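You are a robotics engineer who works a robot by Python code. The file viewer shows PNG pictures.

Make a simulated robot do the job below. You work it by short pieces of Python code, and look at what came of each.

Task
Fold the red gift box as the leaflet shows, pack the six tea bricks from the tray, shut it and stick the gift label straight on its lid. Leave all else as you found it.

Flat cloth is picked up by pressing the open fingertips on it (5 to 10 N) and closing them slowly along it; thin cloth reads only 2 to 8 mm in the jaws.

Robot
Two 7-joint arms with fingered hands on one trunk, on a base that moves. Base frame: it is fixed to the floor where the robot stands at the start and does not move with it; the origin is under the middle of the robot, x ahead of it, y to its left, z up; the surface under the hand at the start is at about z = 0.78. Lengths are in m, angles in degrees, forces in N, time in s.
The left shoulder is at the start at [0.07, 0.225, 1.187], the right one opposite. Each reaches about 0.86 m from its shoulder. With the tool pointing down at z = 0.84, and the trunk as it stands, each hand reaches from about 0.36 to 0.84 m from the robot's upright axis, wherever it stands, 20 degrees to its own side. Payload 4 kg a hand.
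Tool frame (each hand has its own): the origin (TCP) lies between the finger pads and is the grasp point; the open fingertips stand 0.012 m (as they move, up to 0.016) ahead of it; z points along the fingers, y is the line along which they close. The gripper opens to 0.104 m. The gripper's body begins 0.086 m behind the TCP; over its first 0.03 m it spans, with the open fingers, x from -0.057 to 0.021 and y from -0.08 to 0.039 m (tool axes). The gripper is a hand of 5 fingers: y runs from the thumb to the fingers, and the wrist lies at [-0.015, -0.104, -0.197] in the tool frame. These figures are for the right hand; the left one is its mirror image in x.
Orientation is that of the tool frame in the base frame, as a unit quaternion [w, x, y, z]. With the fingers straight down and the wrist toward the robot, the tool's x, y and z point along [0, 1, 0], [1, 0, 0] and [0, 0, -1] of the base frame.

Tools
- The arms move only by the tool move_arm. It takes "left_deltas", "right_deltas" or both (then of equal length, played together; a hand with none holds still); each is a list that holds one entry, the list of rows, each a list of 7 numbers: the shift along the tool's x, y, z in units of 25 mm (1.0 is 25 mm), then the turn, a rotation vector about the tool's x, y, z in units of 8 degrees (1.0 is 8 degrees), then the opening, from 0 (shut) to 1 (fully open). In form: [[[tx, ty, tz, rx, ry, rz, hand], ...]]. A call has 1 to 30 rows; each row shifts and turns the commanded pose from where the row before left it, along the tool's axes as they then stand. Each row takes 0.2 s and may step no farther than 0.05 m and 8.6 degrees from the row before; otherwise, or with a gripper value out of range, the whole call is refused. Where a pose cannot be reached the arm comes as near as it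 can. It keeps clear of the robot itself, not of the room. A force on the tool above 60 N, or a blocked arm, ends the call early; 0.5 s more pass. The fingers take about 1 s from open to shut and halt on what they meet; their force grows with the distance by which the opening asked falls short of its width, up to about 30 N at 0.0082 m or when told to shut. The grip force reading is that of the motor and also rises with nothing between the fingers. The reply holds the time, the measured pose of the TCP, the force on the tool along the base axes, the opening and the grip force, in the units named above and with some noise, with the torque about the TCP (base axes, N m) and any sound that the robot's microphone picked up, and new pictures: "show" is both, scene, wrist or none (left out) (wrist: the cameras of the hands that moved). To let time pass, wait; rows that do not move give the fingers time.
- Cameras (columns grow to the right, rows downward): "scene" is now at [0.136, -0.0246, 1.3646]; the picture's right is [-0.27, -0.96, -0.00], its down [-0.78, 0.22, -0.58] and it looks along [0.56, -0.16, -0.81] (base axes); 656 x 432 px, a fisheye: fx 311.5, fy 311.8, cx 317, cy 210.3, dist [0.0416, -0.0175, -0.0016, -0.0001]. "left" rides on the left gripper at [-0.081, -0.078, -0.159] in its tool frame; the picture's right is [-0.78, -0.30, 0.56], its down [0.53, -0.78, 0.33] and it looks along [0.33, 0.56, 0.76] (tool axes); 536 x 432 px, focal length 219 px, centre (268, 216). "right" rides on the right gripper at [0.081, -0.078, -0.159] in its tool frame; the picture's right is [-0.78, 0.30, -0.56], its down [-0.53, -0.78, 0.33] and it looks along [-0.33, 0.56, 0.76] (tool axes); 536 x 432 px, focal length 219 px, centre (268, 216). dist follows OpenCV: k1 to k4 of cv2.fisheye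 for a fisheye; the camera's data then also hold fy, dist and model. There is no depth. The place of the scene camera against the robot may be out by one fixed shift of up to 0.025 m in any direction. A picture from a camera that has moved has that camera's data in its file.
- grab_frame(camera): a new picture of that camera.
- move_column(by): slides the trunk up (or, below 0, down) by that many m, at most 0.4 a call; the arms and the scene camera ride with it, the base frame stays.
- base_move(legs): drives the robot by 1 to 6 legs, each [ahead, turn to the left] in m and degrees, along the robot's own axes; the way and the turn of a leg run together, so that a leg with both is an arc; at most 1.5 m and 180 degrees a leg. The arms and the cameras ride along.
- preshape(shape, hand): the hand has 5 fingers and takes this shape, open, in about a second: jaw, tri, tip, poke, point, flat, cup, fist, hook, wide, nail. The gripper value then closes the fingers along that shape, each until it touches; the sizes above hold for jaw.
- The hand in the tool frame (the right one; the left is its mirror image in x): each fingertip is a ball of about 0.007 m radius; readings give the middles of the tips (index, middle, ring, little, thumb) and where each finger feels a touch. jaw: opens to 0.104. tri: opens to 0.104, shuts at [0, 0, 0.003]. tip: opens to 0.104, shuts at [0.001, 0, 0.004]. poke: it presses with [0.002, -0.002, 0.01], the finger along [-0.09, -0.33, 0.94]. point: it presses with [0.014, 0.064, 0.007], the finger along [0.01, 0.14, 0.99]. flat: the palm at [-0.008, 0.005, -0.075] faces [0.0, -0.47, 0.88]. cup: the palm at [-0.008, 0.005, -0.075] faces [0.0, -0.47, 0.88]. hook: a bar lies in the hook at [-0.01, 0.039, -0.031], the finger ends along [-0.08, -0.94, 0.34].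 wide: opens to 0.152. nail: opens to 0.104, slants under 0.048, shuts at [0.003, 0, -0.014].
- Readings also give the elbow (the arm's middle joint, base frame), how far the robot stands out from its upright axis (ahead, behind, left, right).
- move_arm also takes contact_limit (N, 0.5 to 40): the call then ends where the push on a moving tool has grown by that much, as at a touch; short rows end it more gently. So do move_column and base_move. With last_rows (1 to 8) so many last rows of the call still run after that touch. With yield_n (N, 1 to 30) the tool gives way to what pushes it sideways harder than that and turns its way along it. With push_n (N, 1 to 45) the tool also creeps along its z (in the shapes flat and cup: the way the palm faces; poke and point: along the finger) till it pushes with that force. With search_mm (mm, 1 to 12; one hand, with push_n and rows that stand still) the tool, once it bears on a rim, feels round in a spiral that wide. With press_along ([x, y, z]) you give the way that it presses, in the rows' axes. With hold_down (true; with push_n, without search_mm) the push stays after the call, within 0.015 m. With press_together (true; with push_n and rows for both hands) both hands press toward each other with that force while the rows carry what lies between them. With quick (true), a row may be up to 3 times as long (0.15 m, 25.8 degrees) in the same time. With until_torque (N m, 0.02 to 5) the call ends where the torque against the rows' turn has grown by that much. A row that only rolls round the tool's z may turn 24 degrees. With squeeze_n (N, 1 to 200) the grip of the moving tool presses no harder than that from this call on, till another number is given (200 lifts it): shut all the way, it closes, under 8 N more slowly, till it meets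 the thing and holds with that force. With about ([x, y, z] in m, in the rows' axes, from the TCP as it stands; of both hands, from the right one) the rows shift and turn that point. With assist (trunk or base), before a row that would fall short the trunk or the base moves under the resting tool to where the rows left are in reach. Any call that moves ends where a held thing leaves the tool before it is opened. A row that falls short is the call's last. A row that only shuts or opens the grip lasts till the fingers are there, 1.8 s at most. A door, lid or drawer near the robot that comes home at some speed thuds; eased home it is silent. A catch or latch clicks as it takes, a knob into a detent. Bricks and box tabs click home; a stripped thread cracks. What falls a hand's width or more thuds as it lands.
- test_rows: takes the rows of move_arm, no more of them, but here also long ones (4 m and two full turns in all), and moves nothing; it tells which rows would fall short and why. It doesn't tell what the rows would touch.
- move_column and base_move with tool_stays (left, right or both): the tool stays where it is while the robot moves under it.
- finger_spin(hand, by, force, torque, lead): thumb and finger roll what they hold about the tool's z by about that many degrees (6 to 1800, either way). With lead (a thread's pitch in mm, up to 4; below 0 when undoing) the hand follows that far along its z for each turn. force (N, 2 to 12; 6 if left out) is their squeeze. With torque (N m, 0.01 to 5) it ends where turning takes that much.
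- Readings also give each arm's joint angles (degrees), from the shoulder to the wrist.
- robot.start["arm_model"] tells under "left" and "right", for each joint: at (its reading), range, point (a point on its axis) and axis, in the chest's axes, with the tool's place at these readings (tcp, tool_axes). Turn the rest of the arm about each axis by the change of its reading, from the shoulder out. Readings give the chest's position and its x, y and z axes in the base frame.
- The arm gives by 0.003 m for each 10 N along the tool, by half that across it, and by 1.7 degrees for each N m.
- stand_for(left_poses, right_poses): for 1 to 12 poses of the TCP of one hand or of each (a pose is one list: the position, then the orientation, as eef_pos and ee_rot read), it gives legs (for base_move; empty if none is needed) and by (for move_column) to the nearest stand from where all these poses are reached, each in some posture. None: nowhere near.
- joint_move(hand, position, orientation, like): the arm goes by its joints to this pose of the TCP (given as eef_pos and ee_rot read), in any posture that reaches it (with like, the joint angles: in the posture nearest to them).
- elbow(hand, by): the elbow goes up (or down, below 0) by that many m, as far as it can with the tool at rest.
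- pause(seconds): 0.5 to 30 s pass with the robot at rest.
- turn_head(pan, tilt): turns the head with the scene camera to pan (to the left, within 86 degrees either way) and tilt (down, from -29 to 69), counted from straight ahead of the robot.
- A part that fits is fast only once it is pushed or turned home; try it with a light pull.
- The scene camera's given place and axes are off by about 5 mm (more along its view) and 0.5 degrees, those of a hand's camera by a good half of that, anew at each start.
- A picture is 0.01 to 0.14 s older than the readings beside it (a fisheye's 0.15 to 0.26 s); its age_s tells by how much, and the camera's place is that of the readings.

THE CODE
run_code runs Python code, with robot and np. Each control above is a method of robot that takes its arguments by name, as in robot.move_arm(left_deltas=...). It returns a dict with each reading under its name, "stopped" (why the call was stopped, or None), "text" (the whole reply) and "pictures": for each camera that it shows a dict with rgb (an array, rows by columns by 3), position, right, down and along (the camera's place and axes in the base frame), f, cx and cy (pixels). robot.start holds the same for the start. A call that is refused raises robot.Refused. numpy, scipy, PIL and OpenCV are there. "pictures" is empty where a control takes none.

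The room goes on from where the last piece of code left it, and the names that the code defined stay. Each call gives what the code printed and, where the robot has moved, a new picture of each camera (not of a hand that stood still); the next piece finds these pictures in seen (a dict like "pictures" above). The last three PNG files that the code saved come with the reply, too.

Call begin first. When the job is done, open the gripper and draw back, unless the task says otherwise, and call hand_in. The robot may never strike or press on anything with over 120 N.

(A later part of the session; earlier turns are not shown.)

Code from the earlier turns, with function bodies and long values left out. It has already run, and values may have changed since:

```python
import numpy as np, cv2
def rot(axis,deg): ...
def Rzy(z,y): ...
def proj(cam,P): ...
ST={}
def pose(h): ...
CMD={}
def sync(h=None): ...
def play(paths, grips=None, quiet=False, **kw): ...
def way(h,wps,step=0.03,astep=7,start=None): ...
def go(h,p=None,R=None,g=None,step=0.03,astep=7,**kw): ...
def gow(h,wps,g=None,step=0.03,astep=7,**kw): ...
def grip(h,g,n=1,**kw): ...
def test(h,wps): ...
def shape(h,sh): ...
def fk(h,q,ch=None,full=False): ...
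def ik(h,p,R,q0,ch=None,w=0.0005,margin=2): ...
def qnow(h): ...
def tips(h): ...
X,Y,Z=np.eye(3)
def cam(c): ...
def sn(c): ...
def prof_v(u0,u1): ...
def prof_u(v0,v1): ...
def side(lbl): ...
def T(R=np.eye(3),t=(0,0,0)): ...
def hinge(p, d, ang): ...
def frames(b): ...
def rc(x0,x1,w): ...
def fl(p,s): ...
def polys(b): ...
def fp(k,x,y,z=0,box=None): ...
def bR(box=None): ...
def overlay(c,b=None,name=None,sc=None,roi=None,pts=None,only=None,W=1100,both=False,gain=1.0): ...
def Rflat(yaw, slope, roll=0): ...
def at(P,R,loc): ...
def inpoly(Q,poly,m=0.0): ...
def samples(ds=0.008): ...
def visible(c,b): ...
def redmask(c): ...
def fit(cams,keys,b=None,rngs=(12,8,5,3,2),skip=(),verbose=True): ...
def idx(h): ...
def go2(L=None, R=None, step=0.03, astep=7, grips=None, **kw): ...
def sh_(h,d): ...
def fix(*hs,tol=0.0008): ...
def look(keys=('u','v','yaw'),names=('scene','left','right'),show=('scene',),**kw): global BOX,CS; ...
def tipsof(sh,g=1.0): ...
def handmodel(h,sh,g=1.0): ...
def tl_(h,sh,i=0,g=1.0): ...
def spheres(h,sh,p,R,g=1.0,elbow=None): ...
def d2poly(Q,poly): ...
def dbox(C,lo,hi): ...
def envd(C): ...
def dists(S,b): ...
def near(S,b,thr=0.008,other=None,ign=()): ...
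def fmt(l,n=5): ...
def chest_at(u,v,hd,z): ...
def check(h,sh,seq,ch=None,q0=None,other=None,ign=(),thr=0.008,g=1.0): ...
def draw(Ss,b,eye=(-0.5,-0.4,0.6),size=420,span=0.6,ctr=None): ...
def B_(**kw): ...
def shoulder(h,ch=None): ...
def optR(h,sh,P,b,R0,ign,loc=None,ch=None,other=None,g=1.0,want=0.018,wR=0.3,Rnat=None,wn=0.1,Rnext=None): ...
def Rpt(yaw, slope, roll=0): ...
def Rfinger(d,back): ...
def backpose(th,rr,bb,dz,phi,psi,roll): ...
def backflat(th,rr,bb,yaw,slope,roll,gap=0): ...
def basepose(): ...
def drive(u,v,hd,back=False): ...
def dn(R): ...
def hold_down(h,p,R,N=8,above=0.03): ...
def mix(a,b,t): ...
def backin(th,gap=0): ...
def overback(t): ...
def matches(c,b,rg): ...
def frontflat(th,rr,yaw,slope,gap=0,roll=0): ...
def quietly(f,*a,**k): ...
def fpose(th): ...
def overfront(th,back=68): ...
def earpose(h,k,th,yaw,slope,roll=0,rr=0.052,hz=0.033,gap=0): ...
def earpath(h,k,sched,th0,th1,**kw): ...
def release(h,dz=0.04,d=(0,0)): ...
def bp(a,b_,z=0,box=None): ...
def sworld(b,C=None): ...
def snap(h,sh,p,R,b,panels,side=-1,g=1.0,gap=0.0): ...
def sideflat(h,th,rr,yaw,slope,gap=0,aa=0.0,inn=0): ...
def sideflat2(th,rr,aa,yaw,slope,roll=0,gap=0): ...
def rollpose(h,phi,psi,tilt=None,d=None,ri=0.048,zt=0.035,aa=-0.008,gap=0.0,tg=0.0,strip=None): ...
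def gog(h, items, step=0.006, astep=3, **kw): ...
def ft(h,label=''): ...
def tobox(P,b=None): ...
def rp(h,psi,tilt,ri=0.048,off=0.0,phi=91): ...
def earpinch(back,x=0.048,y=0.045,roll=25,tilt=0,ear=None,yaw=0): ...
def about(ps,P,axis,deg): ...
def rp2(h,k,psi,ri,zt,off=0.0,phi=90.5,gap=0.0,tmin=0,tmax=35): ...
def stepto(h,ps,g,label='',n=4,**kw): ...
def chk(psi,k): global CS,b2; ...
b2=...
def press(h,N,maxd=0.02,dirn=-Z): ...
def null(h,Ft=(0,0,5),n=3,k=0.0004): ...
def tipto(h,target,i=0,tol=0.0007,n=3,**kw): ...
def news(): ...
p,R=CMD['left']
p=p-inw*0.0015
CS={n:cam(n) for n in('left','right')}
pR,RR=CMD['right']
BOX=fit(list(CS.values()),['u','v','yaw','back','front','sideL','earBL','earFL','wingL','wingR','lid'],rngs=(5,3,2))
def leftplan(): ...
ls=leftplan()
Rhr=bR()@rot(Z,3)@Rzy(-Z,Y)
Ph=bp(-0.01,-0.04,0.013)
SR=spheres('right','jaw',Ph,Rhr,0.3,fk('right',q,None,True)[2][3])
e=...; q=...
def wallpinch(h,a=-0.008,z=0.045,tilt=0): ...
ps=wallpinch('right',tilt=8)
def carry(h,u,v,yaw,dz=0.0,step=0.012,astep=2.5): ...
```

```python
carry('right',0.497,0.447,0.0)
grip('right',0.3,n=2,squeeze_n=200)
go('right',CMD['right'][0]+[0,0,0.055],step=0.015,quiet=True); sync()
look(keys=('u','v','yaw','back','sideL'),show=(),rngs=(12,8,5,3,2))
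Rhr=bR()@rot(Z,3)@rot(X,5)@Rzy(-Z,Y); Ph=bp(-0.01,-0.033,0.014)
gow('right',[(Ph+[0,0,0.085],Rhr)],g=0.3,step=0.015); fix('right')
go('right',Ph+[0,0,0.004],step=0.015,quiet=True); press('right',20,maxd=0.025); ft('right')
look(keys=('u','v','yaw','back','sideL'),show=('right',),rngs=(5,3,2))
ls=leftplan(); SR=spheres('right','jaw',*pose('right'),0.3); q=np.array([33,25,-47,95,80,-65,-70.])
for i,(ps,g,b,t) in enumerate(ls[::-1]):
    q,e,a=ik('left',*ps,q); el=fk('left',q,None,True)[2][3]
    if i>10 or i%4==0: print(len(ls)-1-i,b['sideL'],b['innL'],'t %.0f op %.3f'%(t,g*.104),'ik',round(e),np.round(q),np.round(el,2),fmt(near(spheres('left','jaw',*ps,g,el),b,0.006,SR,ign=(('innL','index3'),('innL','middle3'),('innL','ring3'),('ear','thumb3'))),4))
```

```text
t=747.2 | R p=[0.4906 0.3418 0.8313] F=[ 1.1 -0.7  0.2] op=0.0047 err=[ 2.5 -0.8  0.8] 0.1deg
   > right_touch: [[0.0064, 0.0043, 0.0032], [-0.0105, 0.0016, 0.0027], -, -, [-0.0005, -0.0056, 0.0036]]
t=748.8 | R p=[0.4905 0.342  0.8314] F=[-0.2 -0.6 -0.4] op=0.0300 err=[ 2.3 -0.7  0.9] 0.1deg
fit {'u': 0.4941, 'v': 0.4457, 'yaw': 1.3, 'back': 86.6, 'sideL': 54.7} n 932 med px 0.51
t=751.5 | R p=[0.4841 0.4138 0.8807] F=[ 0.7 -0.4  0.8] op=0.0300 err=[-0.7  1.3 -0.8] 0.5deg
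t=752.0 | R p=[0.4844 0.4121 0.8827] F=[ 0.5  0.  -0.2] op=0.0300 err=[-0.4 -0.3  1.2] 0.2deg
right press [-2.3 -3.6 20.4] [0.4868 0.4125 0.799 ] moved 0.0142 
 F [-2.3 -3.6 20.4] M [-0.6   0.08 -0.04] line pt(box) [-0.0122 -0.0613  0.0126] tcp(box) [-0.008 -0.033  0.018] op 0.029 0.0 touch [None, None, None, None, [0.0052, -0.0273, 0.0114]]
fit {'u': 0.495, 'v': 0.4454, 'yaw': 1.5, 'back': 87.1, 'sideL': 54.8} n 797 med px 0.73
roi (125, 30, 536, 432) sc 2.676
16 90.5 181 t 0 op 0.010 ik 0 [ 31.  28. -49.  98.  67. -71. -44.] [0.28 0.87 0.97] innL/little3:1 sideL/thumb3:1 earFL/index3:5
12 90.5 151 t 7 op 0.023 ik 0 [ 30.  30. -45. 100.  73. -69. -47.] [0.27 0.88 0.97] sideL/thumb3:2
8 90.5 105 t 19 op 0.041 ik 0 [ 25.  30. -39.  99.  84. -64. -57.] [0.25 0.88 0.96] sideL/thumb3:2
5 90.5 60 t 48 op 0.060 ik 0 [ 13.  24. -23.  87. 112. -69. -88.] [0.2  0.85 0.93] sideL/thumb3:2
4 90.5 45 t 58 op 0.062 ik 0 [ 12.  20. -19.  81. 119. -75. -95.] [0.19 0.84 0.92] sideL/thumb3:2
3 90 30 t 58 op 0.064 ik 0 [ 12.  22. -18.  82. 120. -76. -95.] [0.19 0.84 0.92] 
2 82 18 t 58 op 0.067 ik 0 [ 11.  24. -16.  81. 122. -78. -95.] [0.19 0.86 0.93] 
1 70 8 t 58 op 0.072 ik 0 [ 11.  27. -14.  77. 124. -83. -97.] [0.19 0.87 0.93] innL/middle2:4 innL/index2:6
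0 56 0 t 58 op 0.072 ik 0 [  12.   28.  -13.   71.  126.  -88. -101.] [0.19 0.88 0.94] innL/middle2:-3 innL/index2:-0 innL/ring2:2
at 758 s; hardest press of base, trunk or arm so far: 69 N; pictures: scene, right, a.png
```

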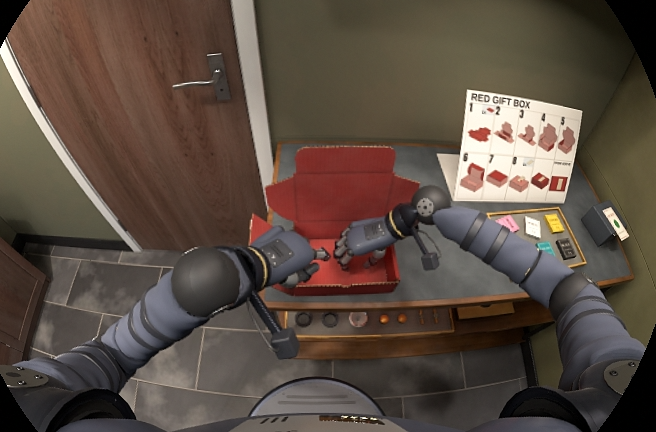

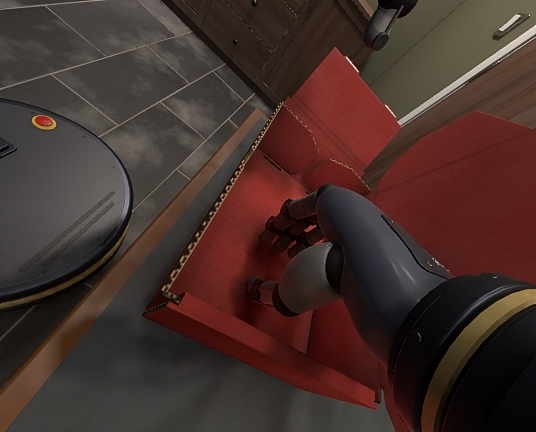

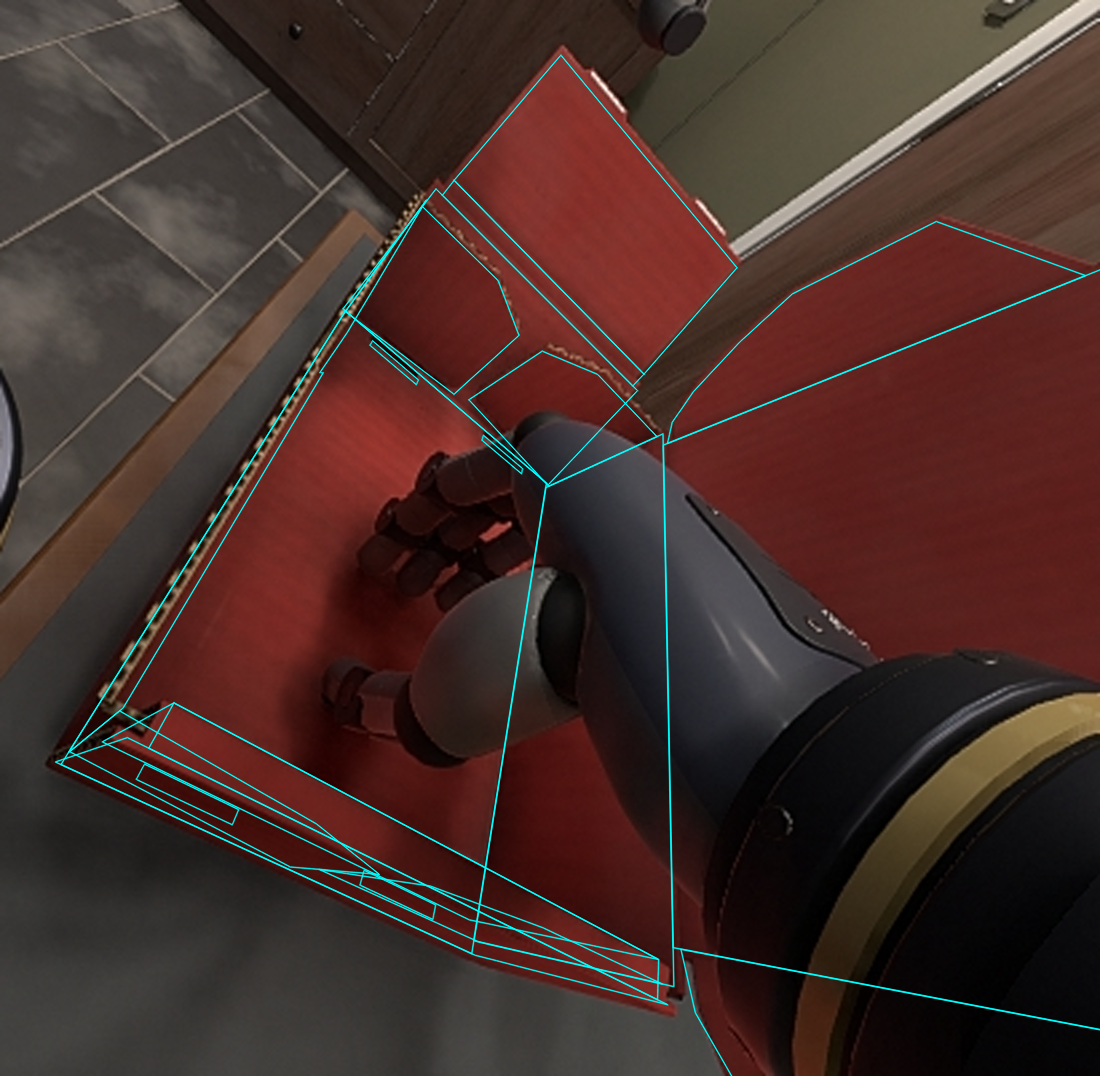

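```python
print(tobox(tips('right')))
ps=about(CMD['right'],tips('right')[4],bR()@X,-6); play({'right':way('right',[(ps[0]+[0,0,0.002],ps[1])],0.004,2)+[(ps[0]+[0,0,0.002],ps[1])]*2},quiet=True); null('right',(0,0,20)); ft('right'); print(tobox(tips('right')))
sync('left'); print(CMD['left'][0],qnow('left'))
ps0,g0,b0,_=ls[0]; pre=(ps0[0]-ps0[1][:,2]*0.03,ps0[1])
mid=(np.array([0.46,0.72,0.96]),mix(CMD['left'],pre,0.6)[1])
path=way('left',[(CMD['left'][0]+[0,0.05,0.02],None),mid,pre],0.025,6); q=qnow('left')
for i,(p_,R_) in enumerate(path):
    q,e,a=ik('left',p_,R_,q)
    if i%3==0 or i==len(path)-1: print(i,round(e),np.round(q),fmt(near(spheres('left','jaw',p_,R_,0.7,fk('left',q,None,True)[2][3]),BOX,0.015,SR),4))
```

```text
[[-0.016  -0.0114  0.0158]
 [ 0.0017 -0.0085  0.016 ]
 [ 0.0173 -0.0086  0.0194]
 [ 0.0316 -0.0061  0.0322]
 [-0.0099 -0.0551  0.0125]]
right F [-0.8 -0.  19. ]
 F [-0.8 -0.  19. ] M [0.17 0.15 0.02] line pt(box) [-0.0165 -0.0203  0.0113] tcp(box) [-0.009  -0.0294  0.0116] op 0.0294 0.9 touch [[0.01, 0.0199, 0.011], [-0.0071, 0.0177, 0.0109], None, None, [0.0045, -0.0219, 0.0112]]
[[-0.0161 -0.0098  0.0091]
 [ 0.0011 -0.0098  0.009 ]
 [ 0.0171 -0.0051  0.0114]
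 [ 0.0314 -0.0016  0.024 ]
 [-0.009  -0.0478  0.0093]]
[0.3939 0.5407 0.9409] [ 19.2  24.2 -47.4 143.8  16.6 -95.2  16.5]
0 13 [ 43.  38. -66. 142.  30. -86.  37.] 
3 19 [ 67.  61. -87. 142.  42. -54.  39.] 
6 0 [ 65.  80. -90. 138.  59. -20.   9.] 
9 0 [ 44.  84. -71. 120. 156. -27. -93.] 
12 0 [  24.   69.  -51.   99.  162.  -51. -109.] 
15 0 [  27.   49.  -53.   72.  161.  -76. -119.] innL/index3:12 innL/middle3:12 innL/ring3:14
at 762 s; hardest press of base, trunk or arm so far: 69 N; pictures: scene, right
```

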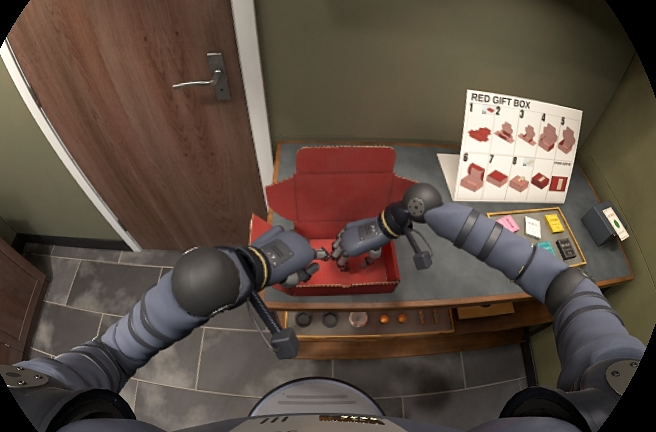

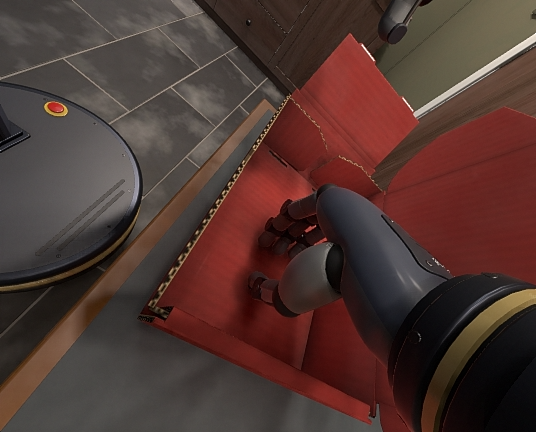

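```python
SR=spheres('right','jaw',*pose('right'),0.27)
for i in (6,7,8,9,10): print(ls[i][2]['innL'],fmt(near(SR,ls[i][2],0.015,ign=(('base',''),('table',''),('innR',''),('stripR',''),('ear',''),('sideR',''))),3),'|',fmt([x for x in near(spheres('left','jaw',*ls[i][0],ls[i][1]),ls[i][2],0.02,SR) if x[1]=='OTHER'],2))
R1=bR()@rot(Z,15)@Rzy(-Z,-Y)
path=way('left',[(np.array([0.45,0.60,0.945]),R1),(np.array([0.47,0.72,0.935]),mix((pre[0],R1),pre,0.6)[1]),(pre[0]+[0,0.02,0.02],pre[1]),pre],0.025,6); q=qnow('left')
for i,(p_,R_) in enumerate(path):
    q,e,a=ik('left',p_,R_,q)
    if i%3==0 or i==len(path)-1: print(i,round(e),np.round(q),fmt(near(spheres('left','jaw',p_,R_,0.7,fk('left',q,None,True)[2][3]),BOX,0.015,SR),4))
r=test('left',path[::2]+[path[-1]])
```

```text
75  | 
90  | 
105 innL/middle1:14 innL/middle2:14 | 
118  | 
130  | 
0 1 [ 26.  32. -49. 142.  28. -89.  18.] 
3 0 [ 30.  39. -41. 133.  54. -81.  -0.] 
6 0 [ 28.  45. -32. 123.  76. -74. -24.] 
9 0 [ 11.  50. -14. 112. 102. -68. -55.] 
12 0 [  7.  43.  -6.  95. 119. -79. -79.] 
15 0 [ 11.  31.  -7.  74. 127. -92. -96.] 
17 0 [ 11.  29.  -9.  72. 125. -91. -99.] innL/index3:12 innL/middle3:12 innL/ring3:14
every row is in reach
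left fingertips at the last pose, as now bent (base frame): [[0.615, 0.51, 0.911], [0.658, 0.588, 0.881], [0.674, 0.589, 0.882], [0.686, 0.591, 0.884], [0.62, 0.55, 0.897]]
at 762 s; hardest press of base, trunk or arm so far: 69 N; pictures: scene
```

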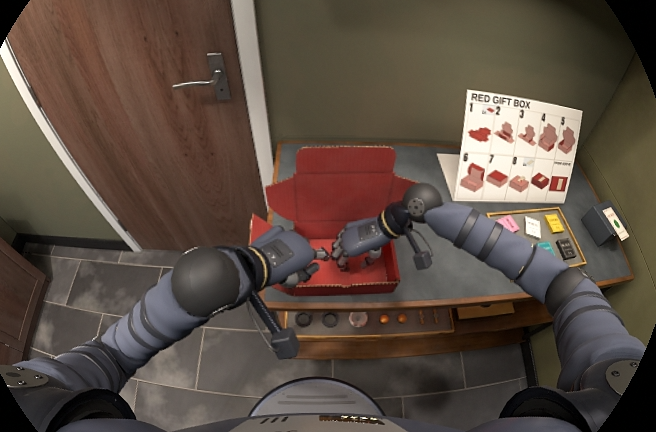

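```python
shape('left','jaw'); grip('left',0.69,quiet=True)
play({'left':path}); fix('left'); print(np.round(ST['right_force'],1),qnow('left'))
look(keys=('u','v','yaw','back','sideL'),show=(),rngs=(5,3,2))
ls=leftplan()
gog('left',[(x[0],x[1]) for x in ls[0:5]],step=0.008,astep=3); ft('left'); print(np.round(ST['right_force'],1))
look(keys=('u','v','yaw','back','sideL','innL'),show=('left','right'),rngs=(8,5,3,2),b=B_(sideL=88,innL=45))
```

```text
t=763.1 | L p=[0.3938 0.5409 0.9407] F=[-0.4  1.2  0.6] op=0.0959 err=[-0.1  0.2 -0.2] 0.0deg
   > right_touch: [[0.01, 0.0199, 0.0107], [-0.0069, 0.0182, 0.0109], -, -, [0.0038, -0.0227, 0.0104]]
t=768.7 | L p=[0.481  0.6812 0.8592] F=[-0.2 -0.1 -1. ] op=0.0711 err=[-0.1  0.4 -1. ] 0.3deg
   > right_touch: [[0.0098, 0.0198, 0.0109], [-0.0071, 0.0187, 0.0112], -, -, [0.0042, -0.0222, 0.0105]]
t=769.2 | L p=[0.4807 0.6815 0.8594] F=[-0.3  0.7  0.5] op=0.0711 err=[-0.3  0.6 -0.8] 0.3deg
   > right_touch: [[0.0101, 0.0197, 0.011], [-0.008, 0.0189, 0.0111], -, -, [0.0035, -0.0219, 0.0108]]
[-0.1  1.3 19.6] [ 11.2  26.8  -5.6  71.2 122.4 -93.1 -97.6]
fit {'u': 0.4959, 'v': 0.4464, 'yaw': 1.5, 'back': 87.4, 'sideL': 54.9} n 714 med px 0.49
t=773.7 | L p=[0.4841 0.5469 0.8645] F=[-0.   2.9  2.1] op=0.0627 err=[-1.3  1.2 -0.9] 0.2deg
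   > left_touch: [-, [0.0098, 0.0371, 0.0119], -, -, -]
   > right_touch: [[0.0095, 0.0194, 0.0112], [-0.007, 0.0193, 0.0111], -, -, [0.0043, -0.0213, 0.011]]
 F [-0.   2.9  2.1] M [-0.04  0.02  0.05] line pt(box) [-0.0016  0.0947  0.0917] tcp(box) [-0.0092  0.1008  0.0835] op 0.0627 0.0 touch [None, [0.0098, 0.0371, 0.0119], None, None, None]
[-1.4  0.5 19.4]
fit {'u': 0.4951, 'v': 0.4451, 'yaw': 1.5, 'back': 87.0, 'sideL': 86.7, 'innL': 49.2} n 786 med px 0.68
roi (71, 133, 423, 393) sc 3.125
roi (118, 54, 536, 432) sc 2.632
at 774 s; hardest press of base, trunk or arm so far: 69 N; pictures: scene, left, a.png, b.png
```

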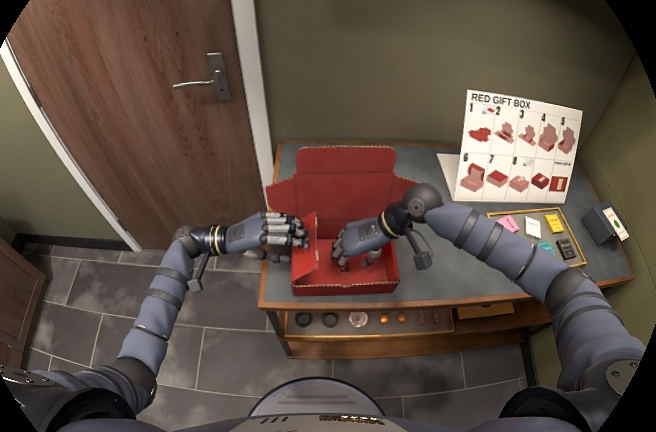

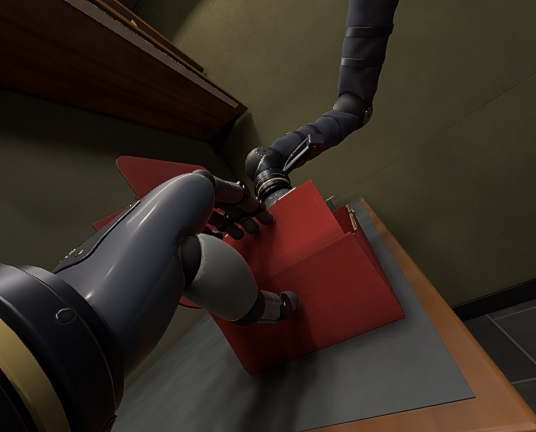

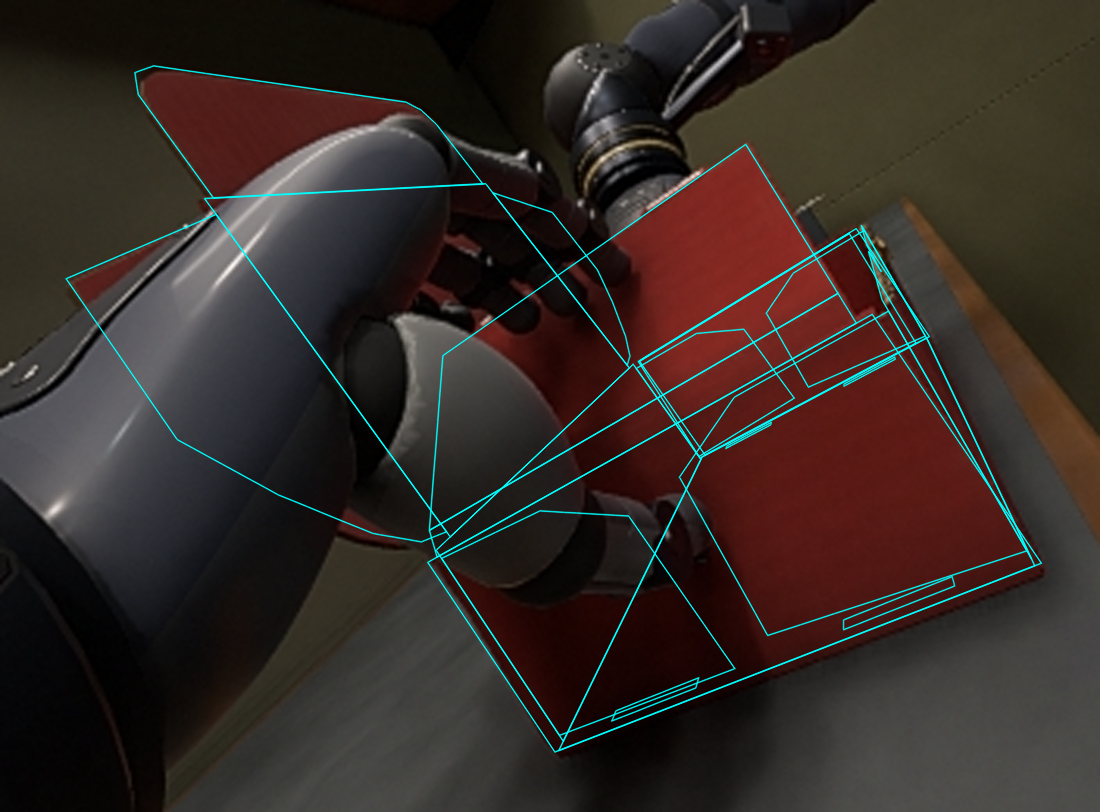

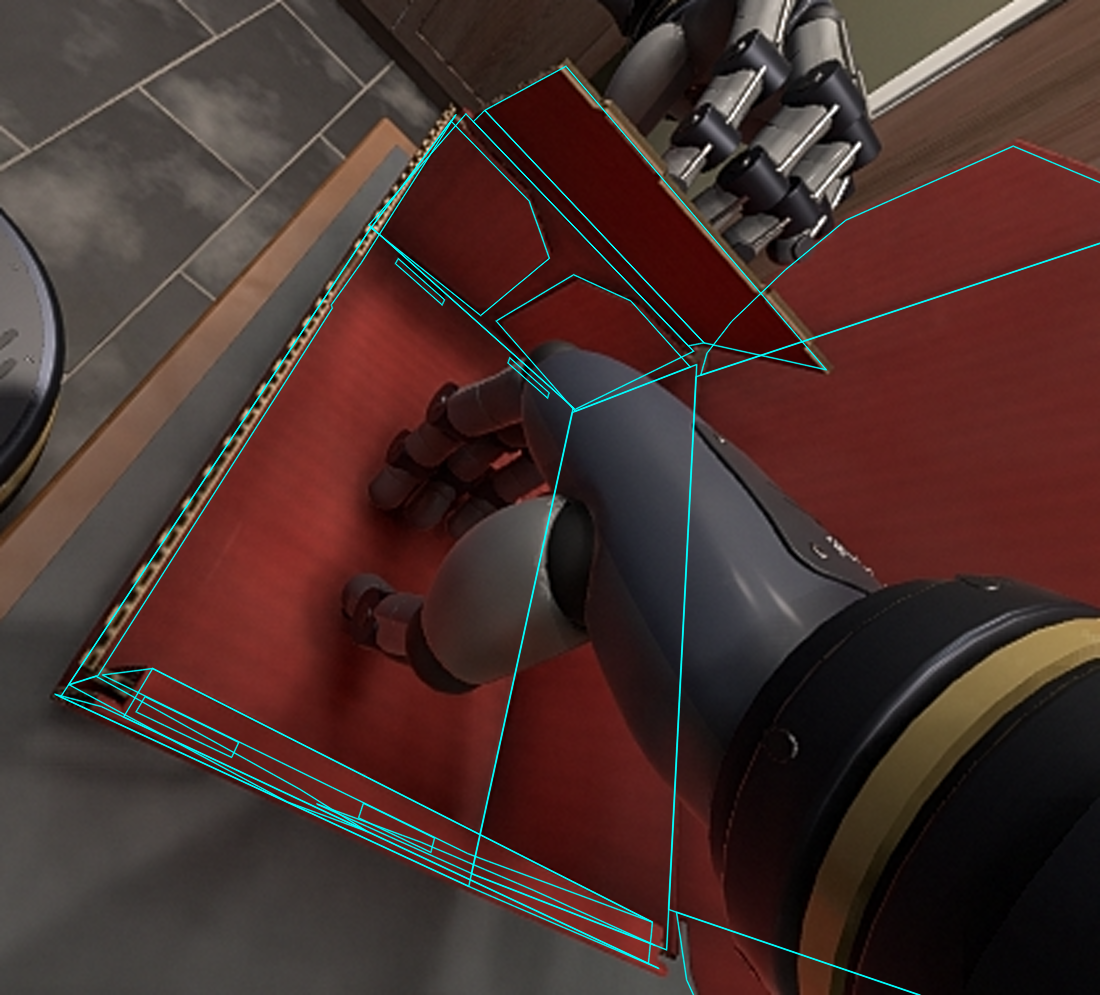

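```python
ls=leftplan(); inw=-(bR()@Y); d=0.001
for i in range(5,12):
    ps,g,b,t=ls[i]
    stepto('left',(ps[0]+inw*d,ps[1]),g,'psi %d op %.4f d %.4f'%(b['innL'],g*.104,d),n=3)
    fo=-np.array(ST['left_force'])@inw
    if fo<2.5: d+=0.001
    elif fo>6: d-=0.001
    if ST['left_force'][2]>13: break
def chkL(psi,k):
    global CS,b2
    CS={n:cam(n) for n in('scene','left','right')}
    b2=fit(list(CS.values()),['u','v','yaw','front','back','sideL','innL'],B_(innL=psi,sideL=89,stripL=k),rngs=(5,3,2))
    for n,f in (('left','a'),('right','b')):
        c=proj(CS[n],bp(-0.035,0.09,0.05))[0].astype(int); x0=int(np.clip(c[0]-75,0,380)); y0=int(np.clip(c[1]-75,0,280))
        overlay(CS[n],b2,roi=(x0,y0,x0+150,y0+150),both=True,W=700,gain=1.6,name=f+'.png',only=('side','strip','inn','front','base'))
chkL(b['innL']-5,b['innL']/2)
```

```text
psi 60 op 0.0604 d 0.0010 F [0.9 1.  1.3] M [-0.1   0.02  0.01] line pt(box) [-0.0127  0.0578  0.1106] tcp(box) [-0.0087  0.0958  0.0778] op 0.0616 0.0 touch [None, [0.0107, 0.0371, 0.0122], None, None, None]
   tips [ 0.0026  0.068   0.1027 -0.0083  0.1197  0.0462] other [-1.4  1.3 18.8]
psi 75 op 0.0552 d 0.0020 F [-0.5  1.   2.7] M [-0.08 -0.03  0.02] line pt(box) [0.0038 0.0648 0.0868] tcp(box) [-0.0081  0.0907  0.075 ] op 0.055 0.0 touch [None, [0.0106, 0.0343, 0.0115], None, None, None]
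   tips [ 0.0023  0.0608  0.0933 -0.0081  0.1177  0.0495] other [-1.2  1.2 20.2]
psi 90 op 0.0481 d 0.0030 F [0.3 3.1 1.1] M [ 0.   -0.01 -0.03] line pt(box) [-0.0172  0.0923  0.07  ] tcp(box) [-0.0097  0.0909  0.071 ] op 0.0447 2.5 touch [[-0.0091, 0.0278, 0.0113], [0.009, 0.0297, 0.0123], None, None, [0.0, -0.0257, 0.0061]]
   tips [ 0.0014  0.0609  0.0816 -0.0101  0.1167  0.0538] other [-1.8  1.3 19.4]
psi 105 op 0.0405 d 0.0030 F [1.1 2.5 0.7] M [-0.02  0.01  0.02] line pt(box) [-0.0032  0.0862  0.0747] tcp(box) [-0.0081  0.0914  0.0649] op 0.0405 5.2 touch [[-0.0086, 0.0268, 0.0101], [0.0088, 0.0266, 0.0111], None, None, [0.0002, -0.0218, 0.0049]]
   tips [ 0.0025  0.0649  0.0702 -0.0077  0.1153  0.054 ] other [-1.3  1.2 19.1]
psi 118 op 0.0338 d 0.0040 F [-1.3  2.3  2.1] M [-0.01 -0.02  0.  ] line pt(box) [-0.004   0.0898  0.0672] tcp(box) [-0.0083  0.0925  0.0615] op 0.0392 4.7 touch [[-0.0092, 0.024, 0.0112], [0.0105, 0.0264, 0.0122], None, None, [-0.0002, -0.02, 0.004]]
   tips [ 0.0021  0.0656  0.0647 -0.0076  0.1165  0.054 ] other [-0.3  1.9 19.7]
psi 130 op 0.0285 d 0.0050 F [-0.4  2.2  3.4] M [-0.04  0.01 -0.05] line pt(box) [-0.019   0.0833  0.0657] tcp(box) [-0.0101  0.0932  0.0601] op 0.0372 5.1 touch [[-0.0079, 0.0217, 0.0101], [0.0094, 0.0256, 0.0109], None, None, [0.0007, -0.018, 0.0036]]
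   tips [ 0.0005  0.0665  0.0629 -0.0094  0.117   0.0536] other [-1.2  1.  19.9]
psi 141 op 0.0253 d 0.0060 F [-0.1  2.4  3.6] M [-0.03 -0.02 -0.04] line pt(box) [-0.0126  0.0883  0.0609] tcp(box) [-0.0105  0.0936  0.0574] op 0.034 5.5 touch [[-0.0072, 0.0212, 0.0105], [0.0099, 0.0229, 0.0104], [0.0321, 0.0179, 0.0079], None, [-0.0001, -0.0187, 0.0037]]
   tips [-0.0001  0.0687  0.0583 -0.0107  0.1163  0.0512] other [-1.   1.  19.1]
fit {'u': 0.4965, 'v': 0.4449, 'yaw': 1.8, 'front': 86.9, 'back': 87.4, 'sideL': 87.9, 'innL': 135.2} n 660 med px 0.72
roi (222, 162, 372, 312) sc 4.667
roi (230, 68, 380, 218) sc 4.667
at 782 s; hardest press of base, trunk or arm so far: 69 N; pictures: scene, left, a.png, b.png
```

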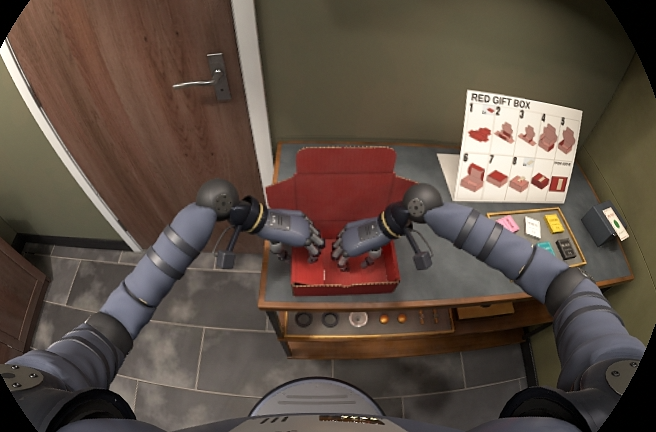

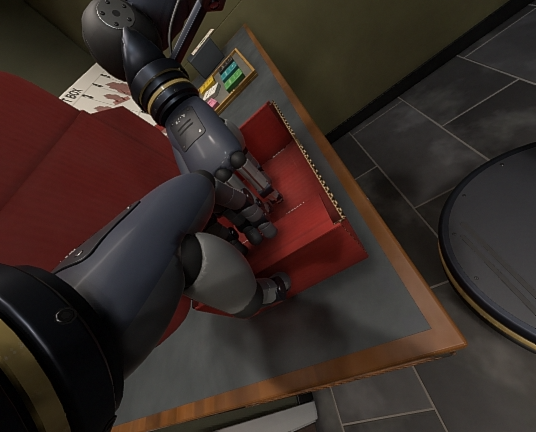

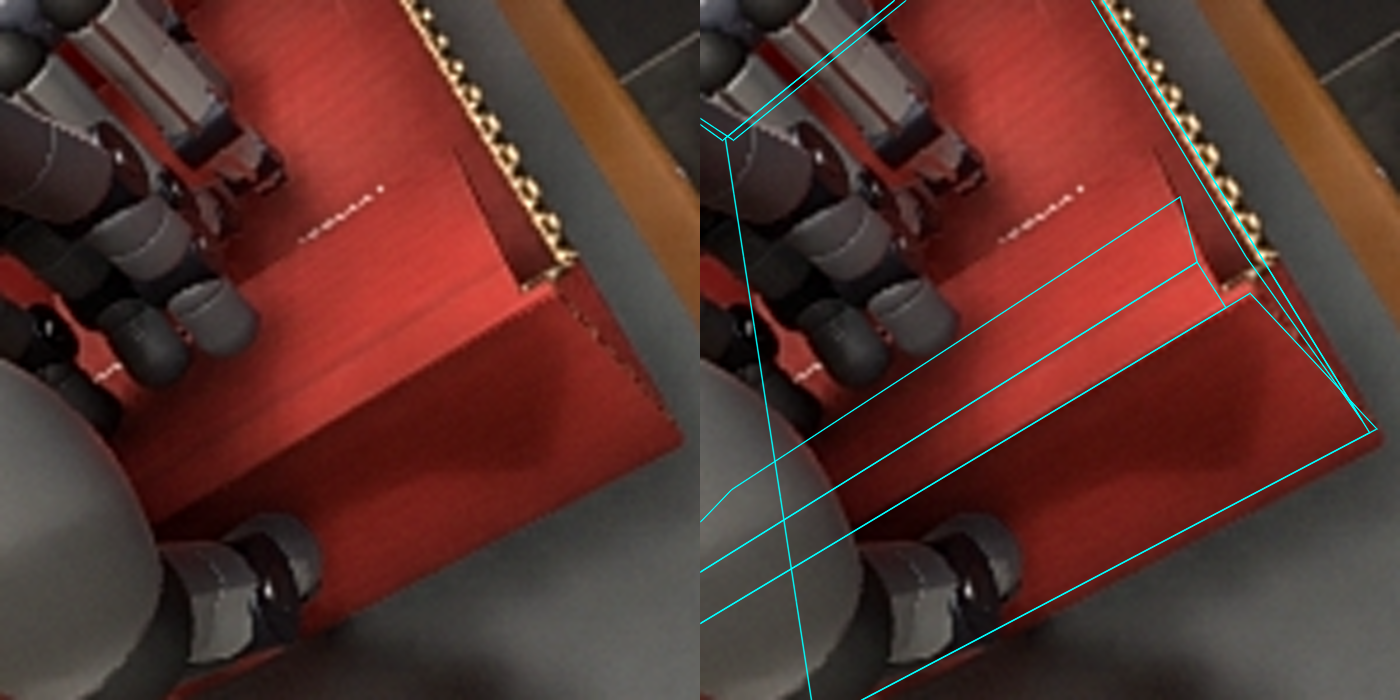

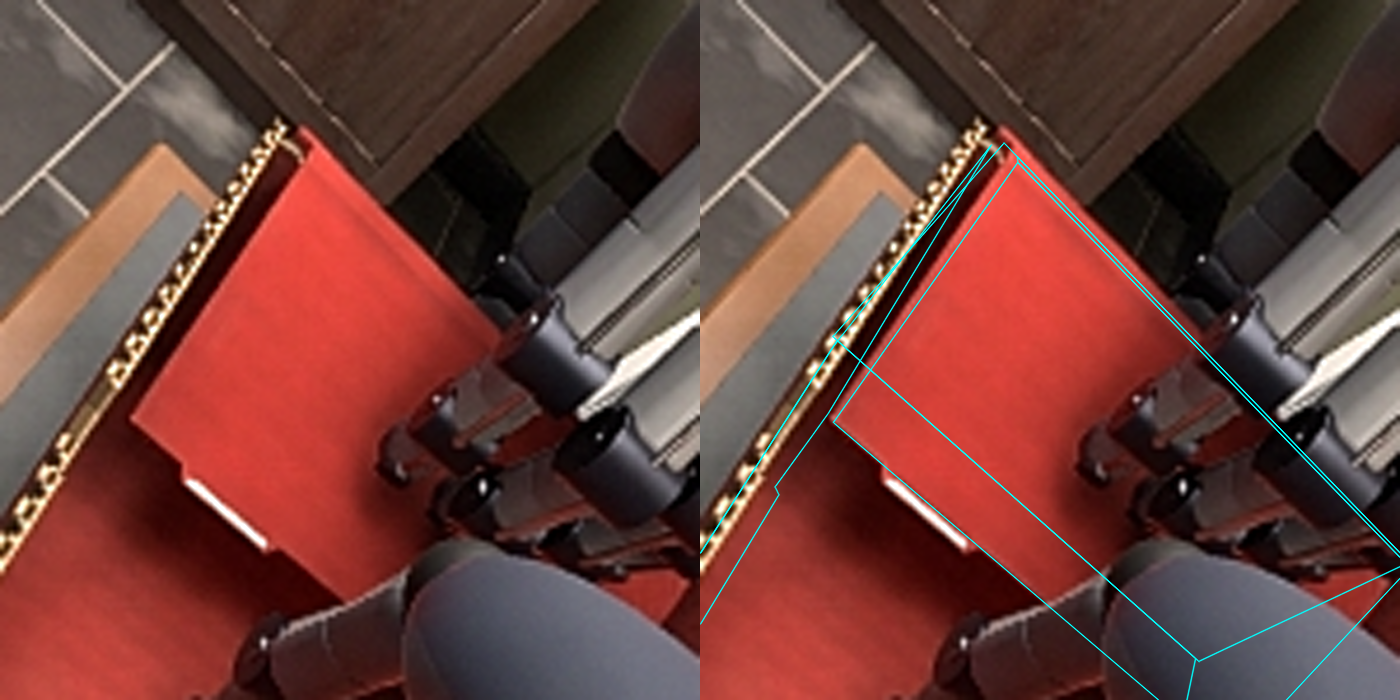

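```python
d=0.004
for psi,ri,zt in ((132,0.031,0.05),(140,0.033,0.047),(148,0.035,0.043),(156,0.037,0.038),(164,0.04,0.033),(171,0.042,0.029),(177,0.044,0.025),(182,0.046,0.022)):
    ps,g,b,t=rp2('left',90,psi,ri,zt)
    stepto('left',(ps[0]+inw*d,ps[1]),g,'psi %d op %.4f d %.4f'%(psi,g*.104,d),n=3)
    fo=-np.array(ST['left_force'])@inw
    if fo<1.5: d+=0.001
    elif fo>4.5: d-=0.001
    if ST['left_force'][2]>15 or 'click' in ST['text']: break
chkL(psi-5,90)
```

```text
psi 132 op 0.0318 d 0.0040 F [-0.3  4.3  5.4] M [ 0.04  0.05 -0.01] line pt(box) [-0.0161  0.0973  0.0517] tcp(box) [-0.0095  0.0928  0.0555] op 0.0326 4.9 touch [[-0.0068, 0.0197, 0.0087], [0.0102, 0.0214, 0.0111], None, None, [-0.001, -0.0181, 0.0028]]
   tips [ 0.0018  0.0701  0.0533 -0.0088  0.1167  0.0516] other [-0.3  1.4 19.8]
psi 140 op 0.0306 d 0.0040 F [-0.8  4.8  6.1] M [0.04 0.   0.01] line pt(box) [-0.0087  0.0965  0.0488] tcp(box) [-0.0096  0.0922  0.0521] op 0.0327 6.6 touch [[-0.0055, 0.0162, 0.0075], None, [0.0309, 0.0175, 0.0074], None, [0.0007, -0.0184, 0.0035]]
   tips [ 0.0018  0.0698  0.0487 -0.01    0.1142  0.0485] other [-1.5  1.7 19.4]
psi 148 op 0.0286 d 0.0030 F [0.3 5.3 6.3] M [ 0.04  0.03 -0.01] line pt(box) [-0.0129  0.0988  0.0439] tcp(box) [-0.0092  0.0947  0.0472] op 0.0301 8.4 touch [[-0.0065, 0.0152, 0.0064], None, None, None, [-0.0003, -0.0149, 0.0017]]
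   tips [ 0.0013  0.073   0.044  -0.0092  0.1158  0.0449] other [ 0.9  1.4 19.2]
psi 156 op 0.0256 d 0.0020 F [-0.5  6.3  6.9] M [0.03 0.02 0.03] line pt(box) [-0.0086  0.1004  0.0403] tcp(box) [-0.0094  0.0981  0.0423] op 0.0259 4.6 touch [[-0.0051, 0.011, 0.0056], None, None, None, [-0.0009, -0.0122, 0.0018]]
   tips [ 0.0014  0.0798  0.0387 -0.0096  0.1162  0.0407] other [-0.7  1.  19.6]
psi 164 op 0.0220 d 0.0010 F [-0.5  3.1  6.6] M [ 0.03 -0.   -0.02] line pt(box) [-0.0105  0.1037  0.0343] tcp(box) [-0.0097  0.0999  0.0361] op 0.0232 5.2 touch [[-0.0067, 0.0121, 0.0052], [0.0107, 0.0108, 0.0044], [0.0266, 0.01, 0.0023], None, [0.0, -0.0112, 0.0021]]
   tips [ 0.001   0.0825  0.033  -0.0096  0.1171  0.0343] other [-0.8  0.2 18.9]
psi 171 op 0.0177 d 0.0010 F [-1.8  2.1 11.3] M [-0.05  0.01 -0.03] line pt(box) [-0.0107  0.096   0.0345] tcp(box) [-0.0095  0.1009  0.0338] op 0.0216 14.7 touch [[-0.0061, 0.0122, 0.0047], [0.0112, 0.0126, 0.0049], [0.0279, 0.0103, 0.0012], None, [-0.0002, -0.0114, 0.0031]]
   tips [ 0.0012  0.0835  0.0309 -0.0096  0.1162  0.0314] other [ 1.2  1.9 18.3]
psi 177 op 0.0135 d 0.0010 F [-0.1  0.9 15.3] M [-0.07 -0.03 -0.05] line pt(box) [-0.0064  0.0968  0.0346] tcp(box) [-0.008   0.1017  0.0343] op 0.0191 22.4 touch [[-0.0057, 0.0125, 0.004], [0.012, 0.0122, 0.0047], [0.0287, 0.0098, 0.0011], None, [0.0006, -0.0099, 0.0026]]
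   tips [ 0.0029  0.0854  0.0312 -0.0072  0.1164  0.0322] other [ 0.3  1.1 18.6]
fit {'u': 0.4948, 'v': 0.4457, 'yaw': 1.4, 'front': 88.4, 'back': 87.2, 'sideL': 86.2, 'innL': 163.9} n 617 med px 0.54
roi (203, 144, 353, 294) sc 4.667
roi (228, 69, 378, 219) sc 4.667
at 791 s; hardest press of base, trunk or arm so far: 69 N; pictures: scene, left, a.png, b.png
```

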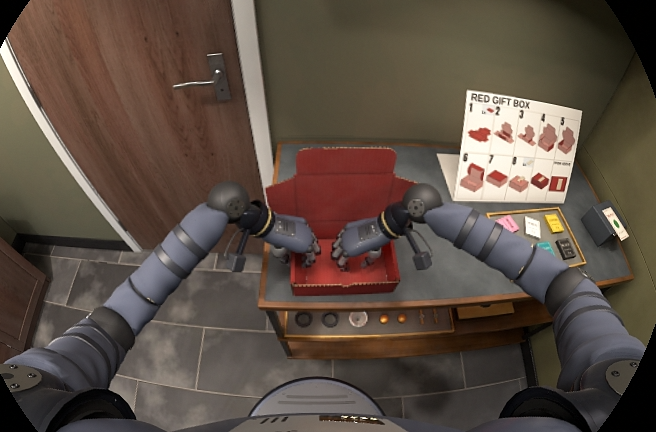

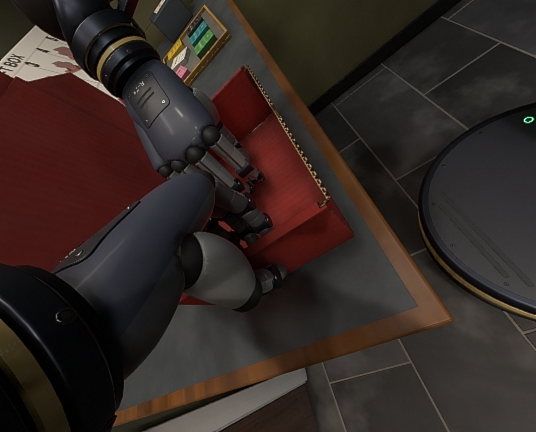

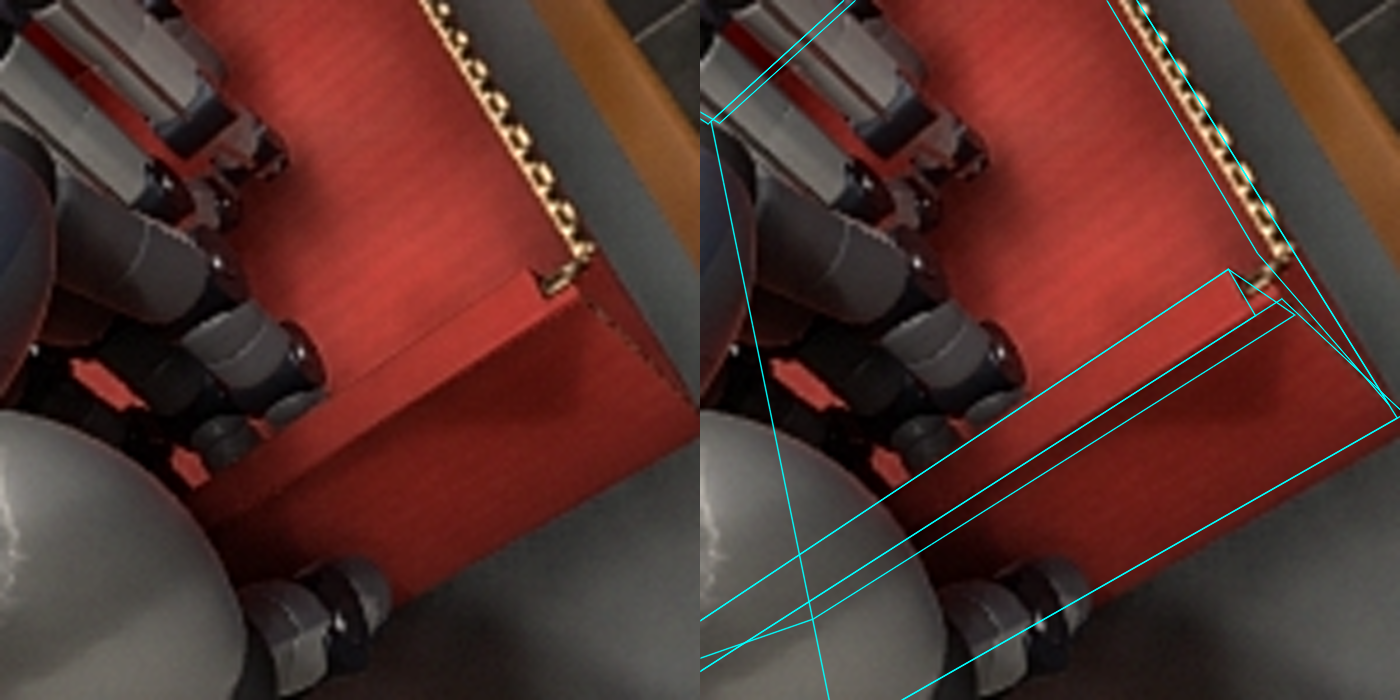

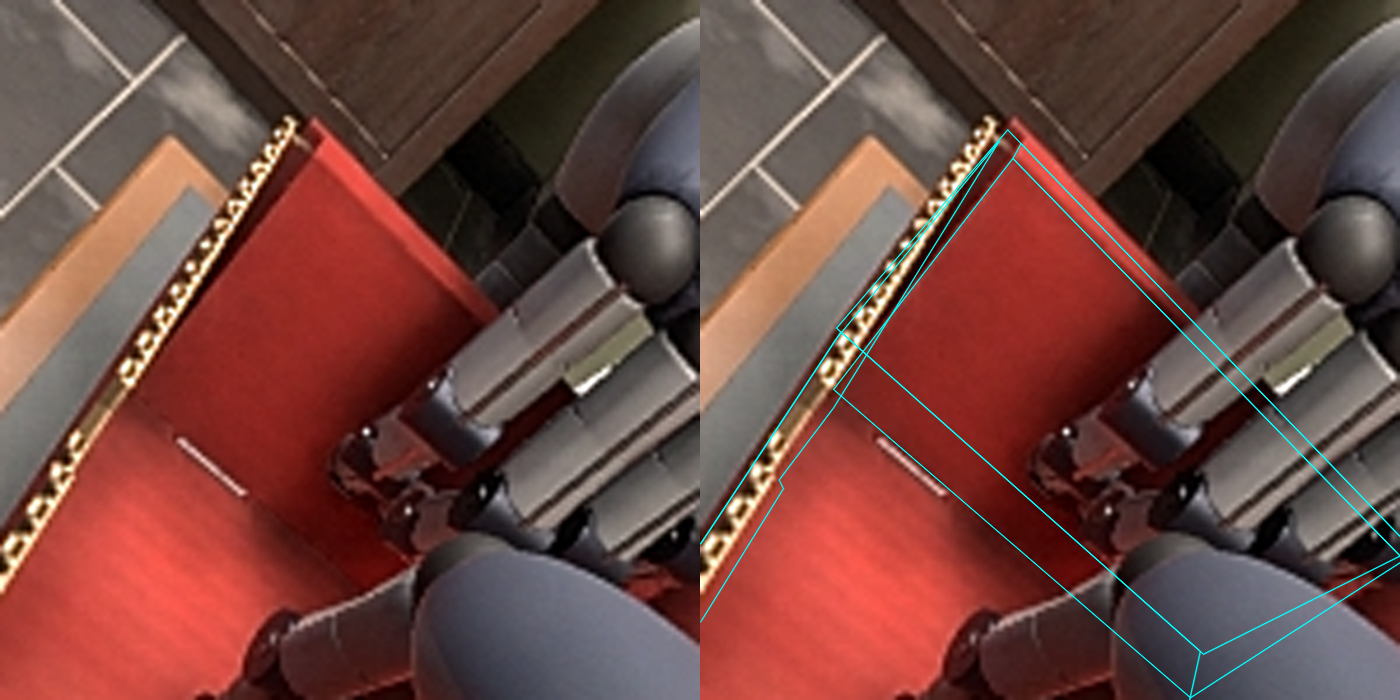

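```python
null('left',(0,1,1),n=4); news(); ft('left')
p,R=CMD['left']; stepto('left',(p-inw*0.002,R),0.0,'shut',n=5)
chkL(170,85)
```

```text
left F [ 0.  -0.4  2.3]
 F [ 0.  -0.4  2.3] M [-0.04  0.03  0.01] line pt(box) [-0.023  0.085  0.033] tcp(box) [-0.0087  0.1011  0.0359] op 0.0181 16.9 touch [[-0.0055, 0.0125, 0.0051], [0.0114, 0.0109, 0.0046], [0.0276, 0.0105, 0.002], None, [0.0002, -0.0099, 0.0031]]
shut F [1.1 4.3 0.8] M [ 0.04 -0.01  0.02] line pt(box) [-0.0037  0.1048  0.0243] tcp(box) [-0.0084  0.1042  0.0341] op 0.0125 30.1 touch [[-0.006, 0.0055, 0.0019], [0.0105, 0.0047, 0.0003], [0.0271, 0.0051, -0.0021], None, [-0.0001, -0.0039, 0.0008]]
   tips [ 0.0023  0.0941  0.0329 -0.0089  0.1133  0.0334] other [-1.5 -0.1 20.2]
fit {'u': 0.496, 'v': 0.4445, 'yaw': 1.4, 'front': 87.1, 'back': 87.5, 'sideL': 88.5, 'innL': 181.7} n 619 med px 0.73
roi (202, 140, 352, 290) sc 4.667
roi (230, 67, 380, 217) sc 4.667
at 797 s; hardest press of base, trunk or arm so far: 69 N; pictures: scene, left, a.png, b.png
```

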